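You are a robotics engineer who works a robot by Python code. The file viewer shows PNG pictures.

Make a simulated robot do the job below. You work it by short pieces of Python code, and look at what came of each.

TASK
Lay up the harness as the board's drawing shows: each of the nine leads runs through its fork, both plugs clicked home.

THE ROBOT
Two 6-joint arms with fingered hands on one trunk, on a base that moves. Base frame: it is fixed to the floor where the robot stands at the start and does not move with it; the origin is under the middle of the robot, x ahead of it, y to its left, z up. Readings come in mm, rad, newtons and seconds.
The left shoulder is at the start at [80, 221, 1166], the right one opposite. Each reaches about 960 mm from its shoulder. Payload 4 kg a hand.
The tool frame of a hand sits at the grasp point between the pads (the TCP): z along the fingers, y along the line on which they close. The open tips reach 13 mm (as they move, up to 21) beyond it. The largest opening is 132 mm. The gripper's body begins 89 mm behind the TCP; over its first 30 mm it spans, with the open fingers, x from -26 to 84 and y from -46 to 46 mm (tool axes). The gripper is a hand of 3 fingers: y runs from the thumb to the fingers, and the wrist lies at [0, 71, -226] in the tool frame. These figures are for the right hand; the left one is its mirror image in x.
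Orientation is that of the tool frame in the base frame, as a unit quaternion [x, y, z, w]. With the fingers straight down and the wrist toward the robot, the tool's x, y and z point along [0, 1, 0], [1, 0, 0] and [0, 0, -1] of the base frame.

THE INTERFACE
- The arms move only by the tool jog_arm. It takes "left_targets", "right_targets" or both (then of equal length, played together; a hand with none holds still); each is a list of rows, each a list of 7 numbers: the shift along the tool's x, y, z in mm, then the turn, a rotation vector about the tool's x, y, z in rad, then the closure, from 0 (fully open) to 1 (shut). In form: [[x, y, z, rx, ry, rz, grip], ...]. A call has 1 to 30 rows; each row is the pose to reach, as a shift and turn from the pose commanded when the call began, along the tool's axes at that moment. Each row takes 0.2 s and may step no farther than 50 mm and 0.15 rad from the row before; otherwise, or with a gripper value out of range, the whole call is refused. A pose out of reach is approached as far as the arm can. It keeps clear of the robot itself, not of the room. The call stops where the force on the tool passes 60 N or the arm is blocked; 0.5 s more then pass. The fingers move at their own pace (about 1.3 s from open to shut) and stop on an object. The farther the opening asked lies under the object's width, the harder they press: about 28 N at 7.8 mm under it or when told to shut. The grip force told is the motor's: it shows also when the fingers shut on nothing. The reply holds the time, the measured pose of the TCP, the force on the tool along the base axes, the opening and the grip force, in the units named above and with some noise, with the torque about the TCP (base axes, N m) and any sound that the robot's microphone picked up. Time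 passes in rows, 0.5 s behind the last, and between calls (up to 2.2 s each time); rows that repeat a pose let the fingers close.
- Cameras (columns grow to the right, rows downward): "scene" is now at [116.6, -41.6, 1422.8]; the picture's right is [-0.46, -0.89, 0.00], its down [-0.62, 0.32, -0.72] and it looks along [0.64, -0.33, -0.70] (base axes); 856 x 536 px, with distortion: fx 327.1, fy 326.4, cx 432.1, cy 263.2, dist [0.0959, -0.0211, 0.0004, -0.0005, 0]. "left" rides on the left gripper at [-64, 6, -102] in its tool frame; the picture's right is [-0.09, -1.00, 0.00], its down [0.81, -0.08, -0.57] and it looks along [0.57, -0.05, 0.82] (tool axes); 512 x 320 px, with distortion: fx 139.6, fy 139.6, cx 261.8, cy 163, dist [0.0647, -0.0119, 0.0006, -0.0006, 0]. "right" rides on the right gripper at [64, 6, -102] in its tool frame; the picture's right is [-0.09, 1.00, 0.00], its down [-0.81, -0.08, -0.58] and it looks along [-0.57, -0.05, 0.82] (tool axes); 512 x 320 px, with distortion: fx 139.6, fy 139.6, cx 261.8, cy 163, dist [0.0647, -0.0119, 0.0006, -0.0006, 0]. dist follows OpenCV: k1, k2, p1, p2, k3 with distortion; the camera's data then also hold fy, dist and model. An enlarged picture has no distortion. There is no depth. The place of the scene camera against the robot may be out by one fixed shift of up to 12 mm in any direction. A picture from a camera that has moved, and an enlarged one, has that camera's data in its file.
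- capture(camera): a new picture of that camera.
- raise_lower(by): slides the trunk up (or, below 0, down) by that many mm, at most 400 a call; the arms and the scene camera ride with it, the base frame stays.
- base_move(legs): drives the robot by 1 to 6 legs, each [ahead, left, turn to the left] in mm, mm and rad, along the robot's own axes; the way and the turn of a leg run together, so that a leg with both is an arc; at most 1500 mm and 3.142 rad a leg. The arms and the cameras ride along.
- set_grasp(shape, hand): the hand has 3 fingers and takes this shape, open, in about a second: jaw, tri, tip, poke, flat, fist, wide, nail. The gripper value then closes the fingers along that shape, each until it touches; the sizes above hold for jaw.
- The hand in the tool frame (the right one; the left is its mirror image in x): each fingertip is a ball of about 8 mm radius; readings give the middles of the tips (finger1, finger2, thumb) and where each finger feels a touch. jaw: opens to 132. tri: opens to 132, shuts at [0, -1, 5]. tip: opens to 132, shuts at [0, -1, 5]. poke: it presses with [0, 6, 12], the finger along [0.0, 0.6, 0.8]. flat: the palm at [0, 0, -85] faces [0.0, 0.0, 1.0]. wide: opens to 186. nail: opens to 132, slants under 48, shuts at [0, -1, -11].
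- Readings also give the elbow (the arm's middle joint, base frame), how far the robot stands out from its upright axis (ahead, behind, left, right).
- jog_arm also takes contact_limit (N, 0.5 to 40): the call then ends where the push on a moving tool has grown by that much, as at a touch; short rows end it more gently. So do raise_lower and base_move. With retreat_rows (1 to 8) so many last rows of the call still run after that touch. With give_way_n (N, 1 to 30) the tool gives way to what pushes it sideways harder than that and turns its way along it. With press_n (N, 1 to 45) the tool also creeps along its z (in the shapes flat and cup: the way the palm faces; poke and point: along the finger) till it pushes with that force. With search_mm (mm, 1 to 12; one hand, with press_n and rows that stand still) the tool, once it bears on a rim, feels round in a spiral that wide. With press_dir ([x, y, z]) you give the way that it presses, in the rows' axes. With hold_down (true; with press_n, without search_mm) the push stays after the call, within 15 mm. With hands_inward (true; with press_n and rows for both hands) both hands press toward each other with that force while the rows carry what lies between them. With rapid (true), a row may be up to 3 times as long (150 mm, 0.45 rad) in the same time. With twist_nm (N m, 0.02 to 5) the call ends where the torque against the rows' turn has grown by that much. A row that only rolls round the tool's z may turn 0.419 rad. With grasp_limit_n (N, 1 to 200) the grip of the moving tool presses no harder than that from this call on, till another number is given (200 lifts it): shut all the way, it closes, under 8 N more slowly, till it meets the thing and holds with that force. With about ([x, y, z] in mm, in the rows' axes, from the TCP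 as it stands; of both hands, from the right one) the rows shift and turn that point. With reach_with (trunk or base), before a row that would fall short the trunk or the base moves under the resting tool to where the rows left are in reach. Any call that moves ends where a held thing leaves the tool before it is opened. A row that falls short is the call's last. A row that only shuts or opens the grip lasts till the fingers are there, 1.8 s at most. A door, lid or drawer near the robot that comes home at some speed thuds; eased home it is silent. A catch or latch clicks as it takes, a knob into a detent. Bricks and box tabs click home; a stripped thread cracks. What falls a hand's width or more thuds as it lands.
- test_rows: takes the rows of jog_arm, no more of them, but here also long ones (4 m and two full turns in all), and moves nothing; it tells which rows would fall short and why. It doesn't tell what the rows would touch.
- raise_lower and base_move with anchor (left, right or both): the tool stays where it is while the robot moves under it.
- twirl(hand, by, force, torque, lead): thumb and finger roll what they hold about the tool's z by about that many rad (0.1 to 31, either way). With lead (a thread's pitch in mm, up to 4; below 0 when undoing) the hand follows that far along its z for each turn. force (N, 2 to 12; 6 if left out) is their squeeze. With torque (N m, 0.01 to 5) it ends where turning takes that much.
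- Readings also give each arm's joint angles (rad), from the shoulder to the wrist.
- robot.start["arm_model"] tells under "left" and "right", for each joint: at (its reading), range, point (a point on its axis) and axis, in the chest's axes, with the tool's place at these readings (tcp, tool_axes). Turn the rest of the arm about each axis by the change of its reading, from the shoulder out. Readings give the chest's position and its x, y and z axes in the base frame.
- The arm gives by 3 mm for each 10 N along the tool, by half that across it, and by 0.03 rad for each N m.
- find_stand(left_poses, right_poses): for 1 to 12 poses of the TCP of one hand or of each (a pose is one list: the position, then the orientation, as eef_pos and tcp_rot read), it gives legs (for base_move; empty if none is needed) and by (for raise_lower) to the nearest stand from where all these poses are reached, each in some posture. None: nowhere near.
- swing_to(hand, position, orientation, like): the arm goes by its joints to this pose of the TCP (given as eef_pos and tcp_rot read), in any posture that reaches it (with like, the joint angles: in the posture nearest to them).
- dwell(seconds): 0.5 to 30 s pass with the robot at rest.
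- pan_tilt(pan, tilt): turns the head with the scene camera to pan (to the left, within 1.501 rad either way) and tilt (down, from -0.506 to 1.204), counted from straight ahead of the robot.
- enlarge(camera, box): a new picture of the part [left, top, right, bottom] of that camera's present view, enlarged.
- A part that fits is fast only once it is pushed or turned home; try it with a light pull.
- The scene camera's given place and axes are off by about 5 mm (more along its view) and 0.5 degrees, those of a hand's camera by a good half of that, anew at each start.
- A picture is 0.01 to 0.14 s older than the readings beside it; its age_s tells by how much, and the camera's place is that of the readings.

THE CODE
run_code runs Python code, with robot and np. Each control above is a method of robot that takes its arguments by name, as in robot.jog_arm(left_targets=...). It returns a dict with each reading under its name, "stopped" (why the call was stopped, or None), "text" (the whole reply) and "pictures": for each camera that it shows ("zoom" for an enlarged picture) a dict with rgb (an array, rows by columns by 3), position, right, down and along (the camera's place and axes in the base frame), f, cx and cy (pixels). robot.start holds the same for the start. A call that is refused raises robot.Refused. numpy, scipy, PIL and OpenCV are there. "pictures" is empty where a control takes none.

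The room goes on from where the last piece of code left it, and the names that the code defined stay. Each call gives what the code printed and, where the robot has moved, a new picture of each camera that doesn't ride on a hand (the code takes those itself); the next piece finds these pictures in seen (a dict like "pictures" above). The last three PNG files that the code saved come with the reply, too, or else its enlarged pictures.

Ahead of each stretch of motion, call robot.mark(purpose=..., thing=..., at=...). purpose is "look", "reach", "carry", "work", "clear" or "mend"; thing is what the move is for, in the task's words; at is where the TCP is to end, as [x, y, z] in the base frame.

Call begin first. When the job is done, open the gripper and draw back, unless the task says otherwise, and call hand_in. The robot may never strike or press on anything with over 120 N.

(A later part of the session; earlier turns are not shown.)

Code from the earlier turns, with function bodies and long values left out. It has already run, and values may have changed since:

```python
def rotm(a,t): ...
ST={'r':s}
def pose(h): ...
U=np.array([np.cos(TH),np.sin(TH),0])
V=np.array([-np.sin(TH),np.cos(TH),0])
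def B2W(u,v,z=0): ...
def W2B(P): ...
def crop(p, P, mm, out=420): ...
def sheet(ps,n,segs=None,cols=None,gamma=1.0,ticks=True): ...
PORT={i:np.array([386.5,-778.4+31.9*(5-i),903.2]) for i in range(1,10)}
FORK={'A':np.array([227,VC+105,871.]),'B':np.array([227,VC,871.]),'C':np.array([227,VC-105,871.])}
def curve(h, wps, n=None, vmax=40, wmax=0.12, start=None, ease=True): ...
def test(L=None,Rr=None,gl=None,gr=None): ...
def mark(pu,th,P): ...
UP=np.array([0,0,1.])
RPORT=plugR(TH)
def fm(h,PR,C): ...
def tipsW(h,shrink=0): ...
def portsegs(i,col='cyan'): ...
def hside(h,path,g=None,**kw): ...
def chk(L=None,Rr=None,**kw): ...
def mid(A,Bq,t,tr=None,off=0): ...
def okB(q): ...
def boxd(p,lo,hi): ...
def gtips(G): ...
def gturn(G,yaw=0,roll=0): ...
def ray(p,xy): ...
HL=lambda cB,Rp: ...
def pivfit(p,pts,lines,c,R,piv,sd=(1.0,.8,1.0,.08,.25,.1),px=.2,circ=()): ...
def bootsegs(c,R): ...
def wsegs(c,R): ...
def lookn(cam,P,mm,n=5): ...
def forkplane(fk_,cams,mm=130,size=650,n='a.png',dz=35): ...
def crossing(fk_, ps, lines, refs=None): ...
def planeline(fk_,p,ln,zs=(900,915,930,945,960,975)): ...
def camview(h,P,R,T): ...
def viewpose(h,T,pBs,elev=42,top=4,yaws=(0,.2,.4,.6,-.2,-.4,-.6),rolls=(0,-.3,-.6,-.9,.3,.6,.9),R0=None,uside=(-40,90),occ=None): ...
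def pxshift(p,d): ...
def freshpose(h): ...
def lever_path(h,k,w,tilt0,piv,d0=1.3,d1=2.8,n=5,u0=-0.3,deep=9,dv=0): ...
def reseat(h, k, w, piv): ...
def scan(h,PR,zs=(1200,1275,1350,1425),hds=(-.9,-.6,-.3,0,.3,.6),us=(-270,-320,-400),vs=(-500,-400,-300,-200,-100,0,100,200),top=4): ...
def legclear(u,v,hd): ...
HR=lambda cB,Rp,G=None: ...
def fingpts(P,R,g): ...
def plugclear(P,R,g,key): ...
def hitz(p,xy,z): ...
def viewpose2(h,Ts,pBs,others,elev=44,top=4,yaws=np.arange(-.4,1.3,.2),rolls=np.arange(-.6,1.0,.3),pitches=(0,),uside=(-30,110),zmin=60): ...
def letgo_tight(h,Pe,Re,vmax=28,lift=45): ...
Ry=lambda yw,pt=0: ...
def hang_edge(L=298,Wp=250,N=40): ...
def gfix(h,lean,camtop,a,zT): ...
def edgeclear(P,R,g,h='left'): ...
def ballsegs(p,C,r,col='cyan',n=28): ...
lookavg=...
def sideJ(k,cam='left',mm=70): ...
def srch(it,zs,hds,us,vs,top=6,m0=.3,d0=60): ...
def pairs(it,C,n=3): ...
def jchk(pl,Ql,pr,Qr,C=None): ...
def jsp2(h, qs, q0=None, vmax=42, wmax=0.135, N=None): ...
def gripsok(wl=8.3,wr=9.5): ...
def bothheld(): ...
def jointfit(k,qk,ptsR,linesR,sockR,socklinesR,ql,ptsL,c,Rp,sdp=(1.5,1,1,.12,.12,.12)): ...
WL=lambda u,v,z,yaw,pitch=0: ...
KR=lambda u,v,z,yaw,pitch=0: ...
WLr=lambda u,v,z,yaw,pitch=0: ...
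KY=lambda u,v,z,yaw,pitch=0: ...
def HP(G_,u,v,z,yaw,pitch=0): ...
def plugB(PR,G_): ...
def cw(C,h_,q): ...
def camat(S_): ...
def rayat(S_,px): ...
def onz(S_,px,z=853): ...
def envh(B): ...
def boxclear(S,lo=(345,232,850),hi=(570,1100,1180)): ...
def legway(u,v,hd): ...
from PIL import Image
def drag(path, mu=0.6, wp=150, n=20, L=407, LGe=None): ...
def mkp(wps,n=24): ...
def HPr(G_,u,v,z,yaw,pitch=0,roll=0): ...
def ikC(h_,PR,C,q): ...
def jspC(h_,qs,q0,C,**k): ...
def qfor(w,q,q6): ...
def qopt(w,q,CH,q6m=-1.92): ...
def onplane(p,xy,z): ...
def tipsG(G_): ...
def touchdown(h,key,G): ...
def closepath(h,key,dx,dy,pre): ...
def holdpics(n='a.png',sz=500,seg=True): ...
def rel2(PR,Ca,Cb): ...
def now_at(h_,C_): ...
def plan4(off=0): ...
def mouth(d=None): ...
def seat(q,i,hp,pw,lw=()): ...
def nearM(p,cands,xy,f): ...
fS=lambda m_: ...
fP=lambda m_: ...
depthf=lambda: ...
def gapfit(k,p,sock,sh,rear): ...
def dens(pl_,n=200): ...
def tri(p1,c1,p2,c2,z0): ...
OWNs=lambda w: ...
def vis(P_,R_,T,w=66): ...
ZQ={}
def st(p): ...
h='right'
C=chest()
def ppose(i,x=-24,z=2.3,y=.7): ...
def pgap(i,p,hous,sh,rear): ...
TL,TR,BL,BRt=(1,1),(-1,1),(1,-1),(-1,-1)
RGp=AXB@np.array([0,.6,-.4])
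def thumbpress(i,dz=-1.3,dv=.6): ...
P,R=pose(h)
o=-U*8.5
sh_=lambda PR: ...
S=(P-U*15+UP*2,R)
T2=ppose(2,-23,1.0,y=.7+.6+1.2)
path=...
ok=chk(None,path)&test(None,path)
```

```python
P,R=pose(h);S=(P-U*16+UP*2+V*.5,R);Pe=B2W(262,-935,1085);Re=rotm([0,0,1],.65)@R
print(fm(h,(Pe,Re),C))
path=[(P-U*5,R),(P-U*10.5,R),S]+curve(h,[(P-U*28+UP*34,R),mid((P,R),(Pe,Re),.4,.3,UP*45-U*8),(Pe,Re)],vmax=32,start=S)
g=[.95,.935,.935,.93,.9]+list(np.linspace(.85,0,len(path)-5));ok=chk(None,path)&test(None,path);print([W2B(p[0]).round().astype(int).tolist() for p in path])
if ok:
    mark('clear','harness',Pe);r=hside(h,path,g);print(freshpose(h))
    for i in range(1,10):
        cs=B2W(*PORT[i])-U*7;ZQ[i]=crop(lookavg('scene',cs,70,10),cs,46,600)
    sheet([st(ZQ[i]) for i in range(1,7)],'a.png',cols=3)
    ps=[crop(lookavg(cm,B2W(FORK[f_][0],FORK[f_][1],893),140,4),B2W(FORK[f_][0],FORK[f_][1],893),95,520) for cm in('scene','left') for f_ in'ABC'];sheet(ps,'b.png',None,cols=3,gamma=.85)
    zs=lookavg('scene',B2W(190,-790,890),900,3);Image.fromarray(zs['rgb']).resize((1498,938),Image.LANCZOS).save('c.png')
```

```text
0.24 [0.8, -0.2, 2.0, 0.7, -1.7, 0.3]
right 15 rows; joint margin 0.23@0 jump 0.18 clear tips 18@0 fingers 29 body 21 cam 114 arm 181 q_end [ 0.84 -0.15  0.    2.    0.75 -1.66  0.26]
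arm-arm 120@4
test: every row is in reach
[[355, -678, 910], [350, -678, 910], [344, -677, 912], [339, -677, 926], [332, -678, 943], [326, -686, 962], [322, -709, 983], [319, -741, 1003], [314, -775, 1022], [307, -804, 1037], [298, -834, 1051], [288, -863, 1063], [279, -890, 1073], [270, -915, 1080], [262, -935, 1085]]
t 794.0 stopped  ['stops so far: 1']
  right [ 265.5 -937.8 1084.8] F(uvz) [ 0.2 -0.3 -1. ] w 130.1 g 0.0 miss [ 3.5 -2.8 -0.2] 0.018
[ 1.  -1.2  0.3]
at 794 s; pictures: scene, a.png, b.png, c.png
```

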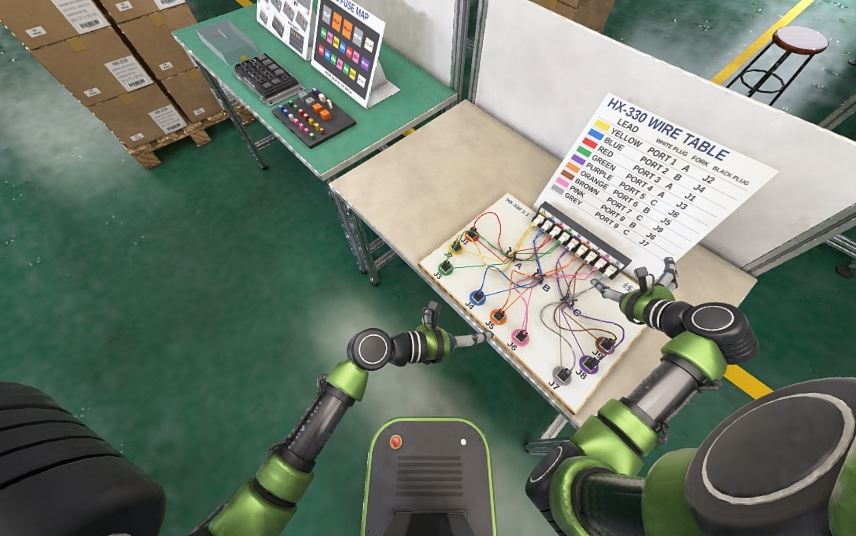

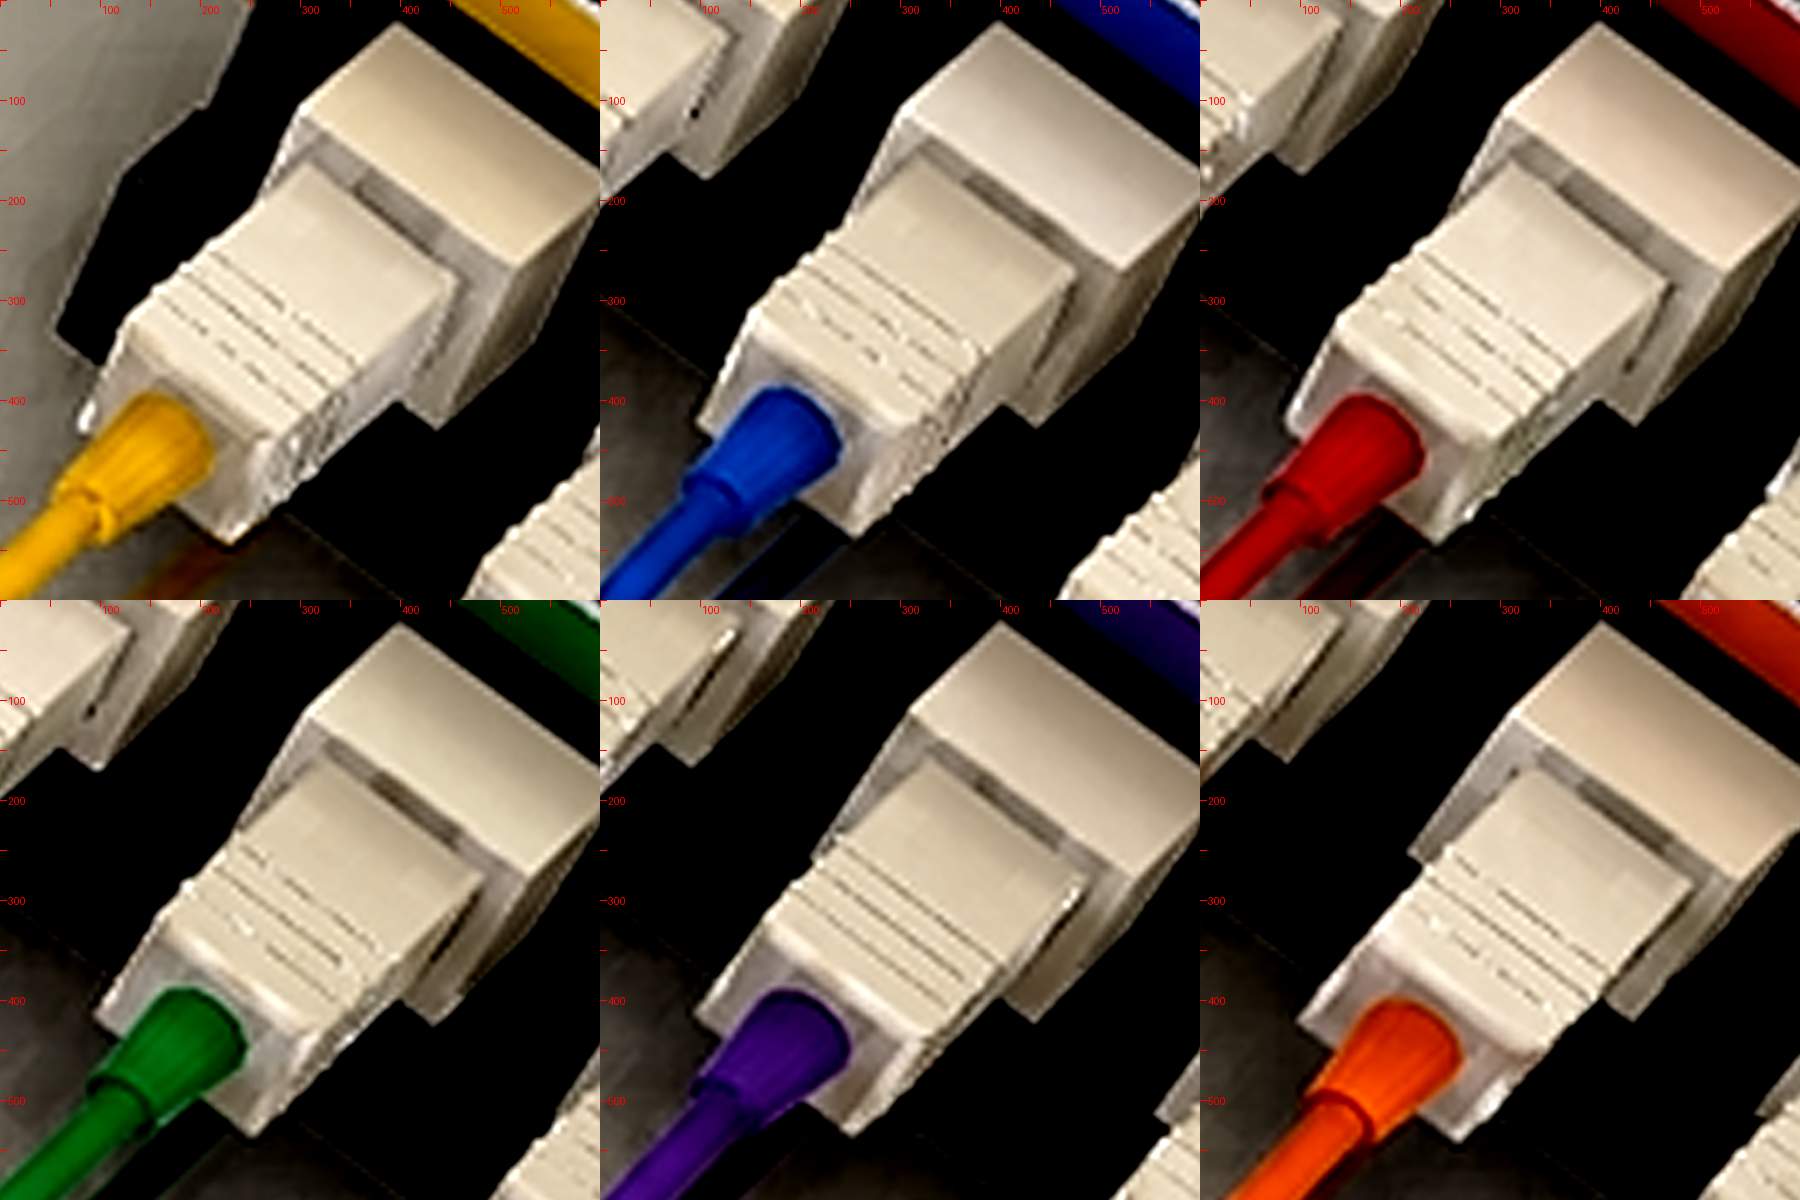

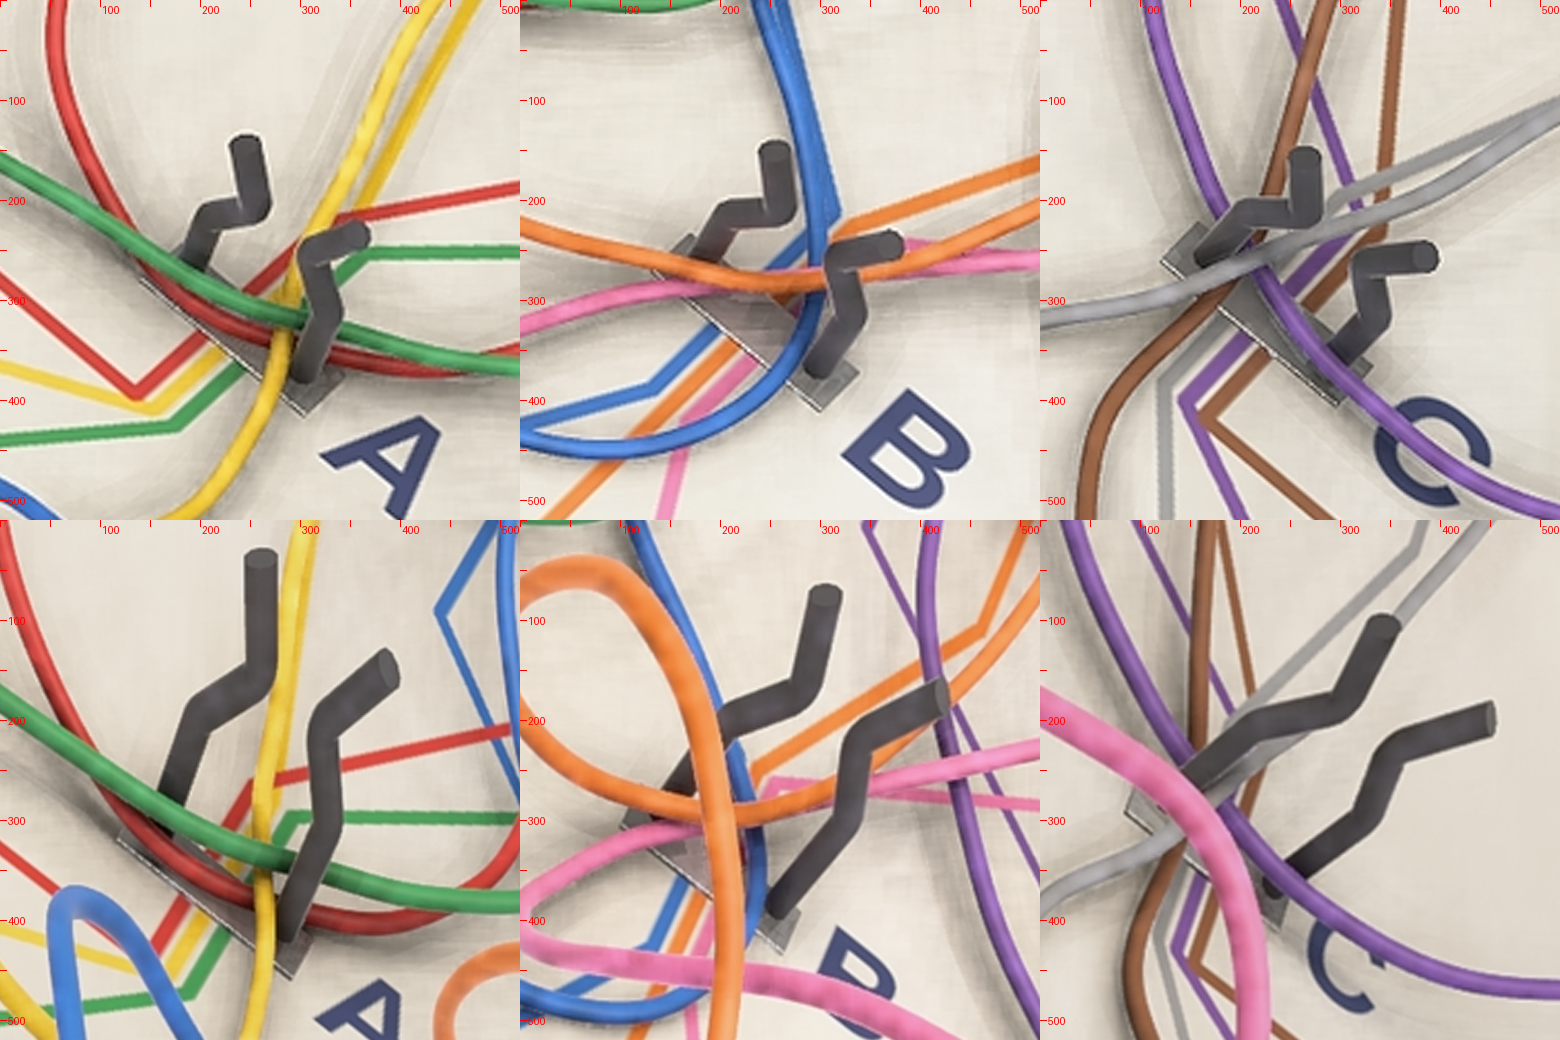

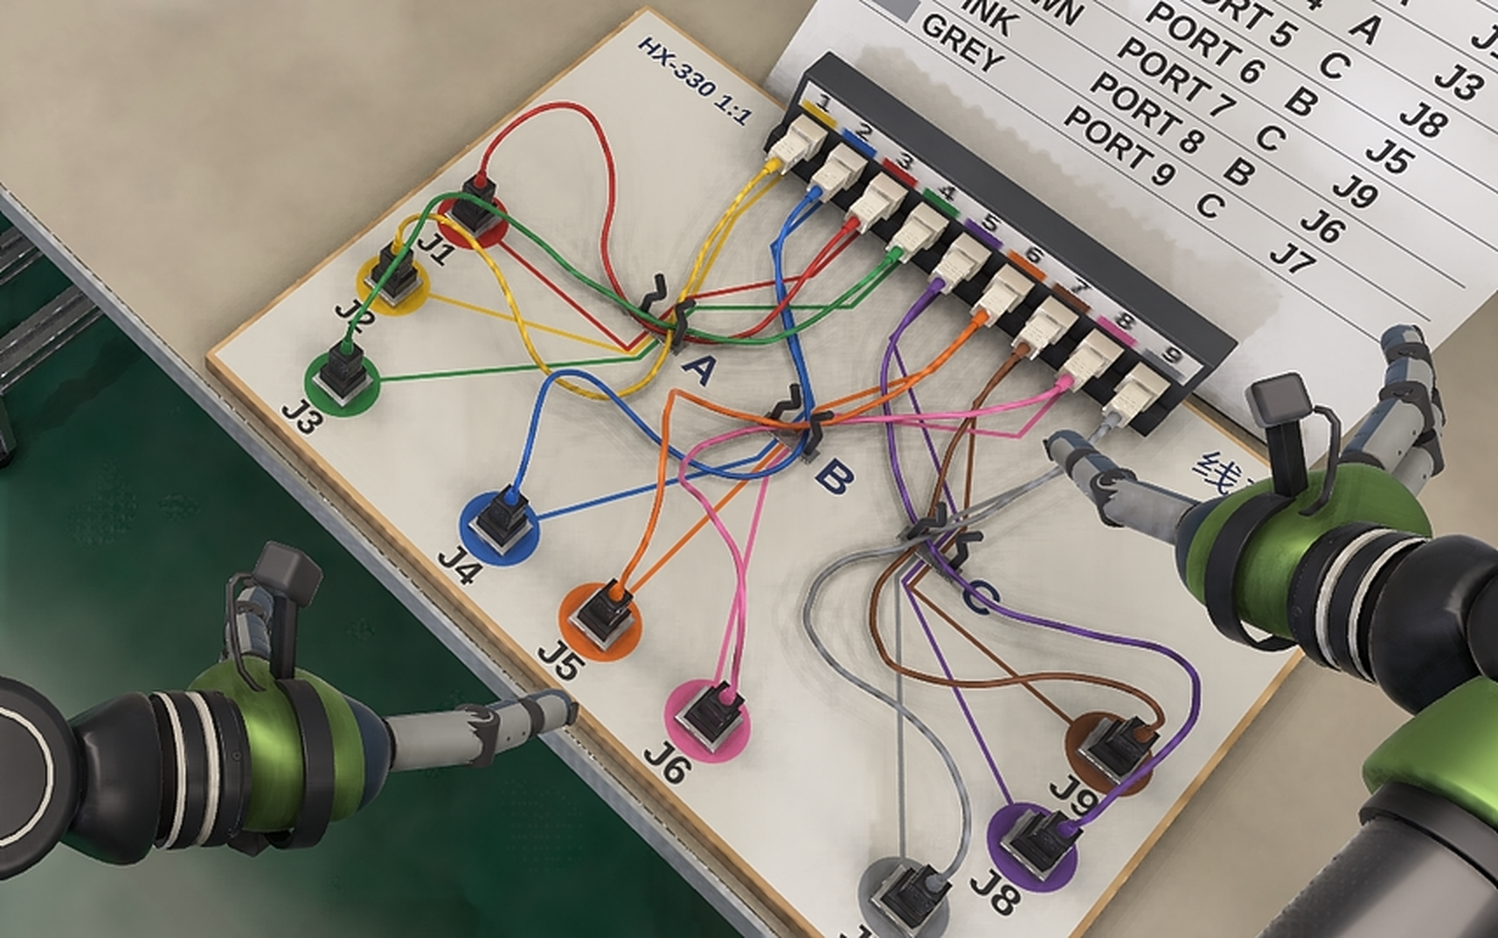

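```python
pgap(1,ZQ[1],[(TL,(301,106)),(TR,(514,267)),(BRt,(437,429))],[(TL,(308,160)),(TR,(461,279))],[(BL,(78,428)),(BRt,(228,545))])
ZP={}
for i in(1,2,3):
    cs=B2W(*PORT[i])-U*7;print(camview('right',*pose('right'),cs));ZP[i]=crop(lookavg('right',cs,70,12),cs,48,600)
sheet([ZP[i] for i in(1,2,3)],'a.png',cols=3,gamma=1.3)
ZL={}
for i in(1,2,3):
    cs=B2W(*PORT[i])-U*7;ZL[i]=crop(lookavg('left',cs,70,12),cs,48,600)
sheet([ZL[i] for i in(1,2,3)],'b.png',cols=3,gamma=1.1)
```

```text
port 1 gap 1.4 +- 0.7 tilt [0.021, -0.02, -0.005] rms 0.18 port seen off by [-0.2 -1.5 -0.7]
(array([ 198., -939., 1185.]), array([182.,  61.]), 40, 442)
(array([ 198., -939., 1185.]), array([190.,  72.]), 42, 422)
(array([ 198., -939., 1185.]), array([199.,  83.]), 44, 403)
at 794 s; pictures: a.png, b.png
```

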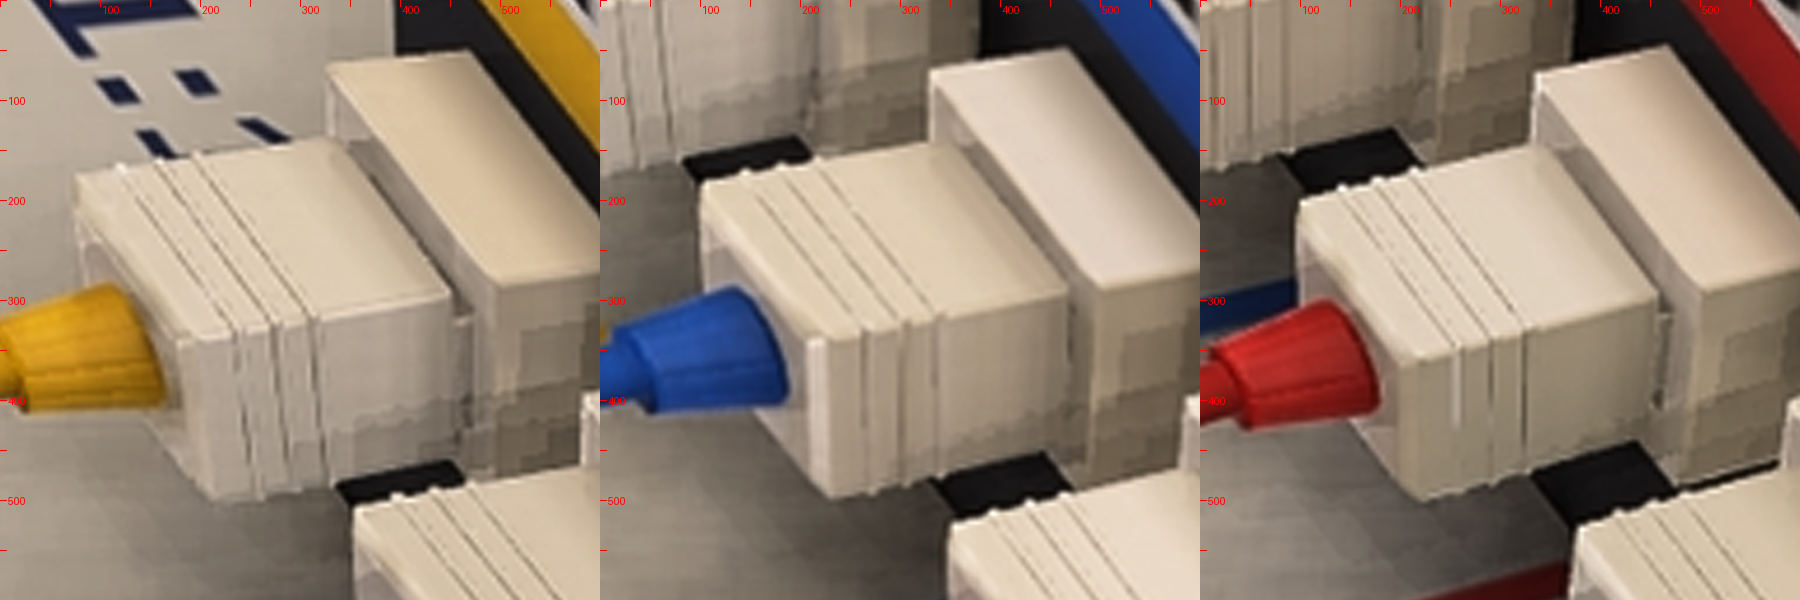

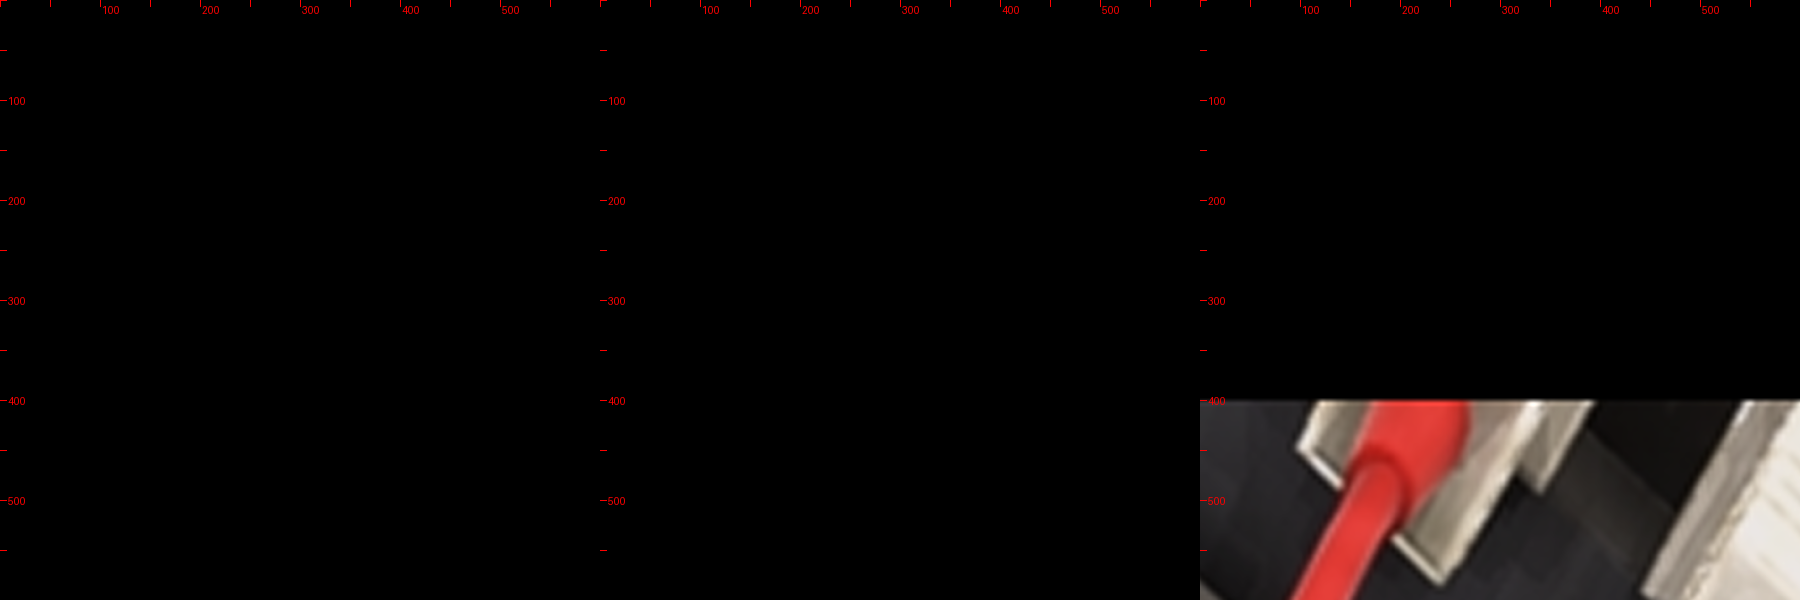

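```python
pgap(1,ZP[1],[(TL,(326,65)),(TR,(495,287)),(BRt,(495,476))],[(TL,(331,137)),(TR,(450,296))],[(TL,(76,177)),(TR,(186,337)),(BRt,(213,501))])
pgap(2,ZP[2],[(TL,(330,69)),(TR,(497,289)),(BRt,(487,477))],[(TL,(347,141)),(TR,(466,291))],[(TL,(104,183)),(TR,(223,336)),(BRt,(235,498))])
pgap(3,ZP[3],[(TL,(335,74)),(TR,(502,292)),(BRt,(497,478))],[(TL,(340,144)),(TR,(455,300))],[(TL,(101,200)),(TR,(212,360)),(BRt,(222,501))])
print(ST['r']['left_grip_width'], ST['r']['right_grip_width'], W2B(pose('left')[0]).round(), W2B(pose('right')[0]).round())
```

```text
port 1 gap 1.4 +- 0.2 tilt [0.031, -0.066, -0.017] rms 0.72 port seen off by [ 1.7 -1.4  1.1]
port 2 gap 0.5 +- 0.3 tilt [-0.018, -0.003, 0.024] rms 0.50 port seen off by [ 1.5 -1.5  1. ]
port 3 gap 1.5 +- 0.3 tilt [0.001, -0.05, -0.017] rms 0.50 port seen off by [ 1.8 -2.1  1.2]
131.0 130.1 [ -96. -746. 1033.] [ 266. -939. 1085.]
at 794 s; pictures: none, as the robot has not moved
```

Request:
hand_in()

```text
Handed in.
```

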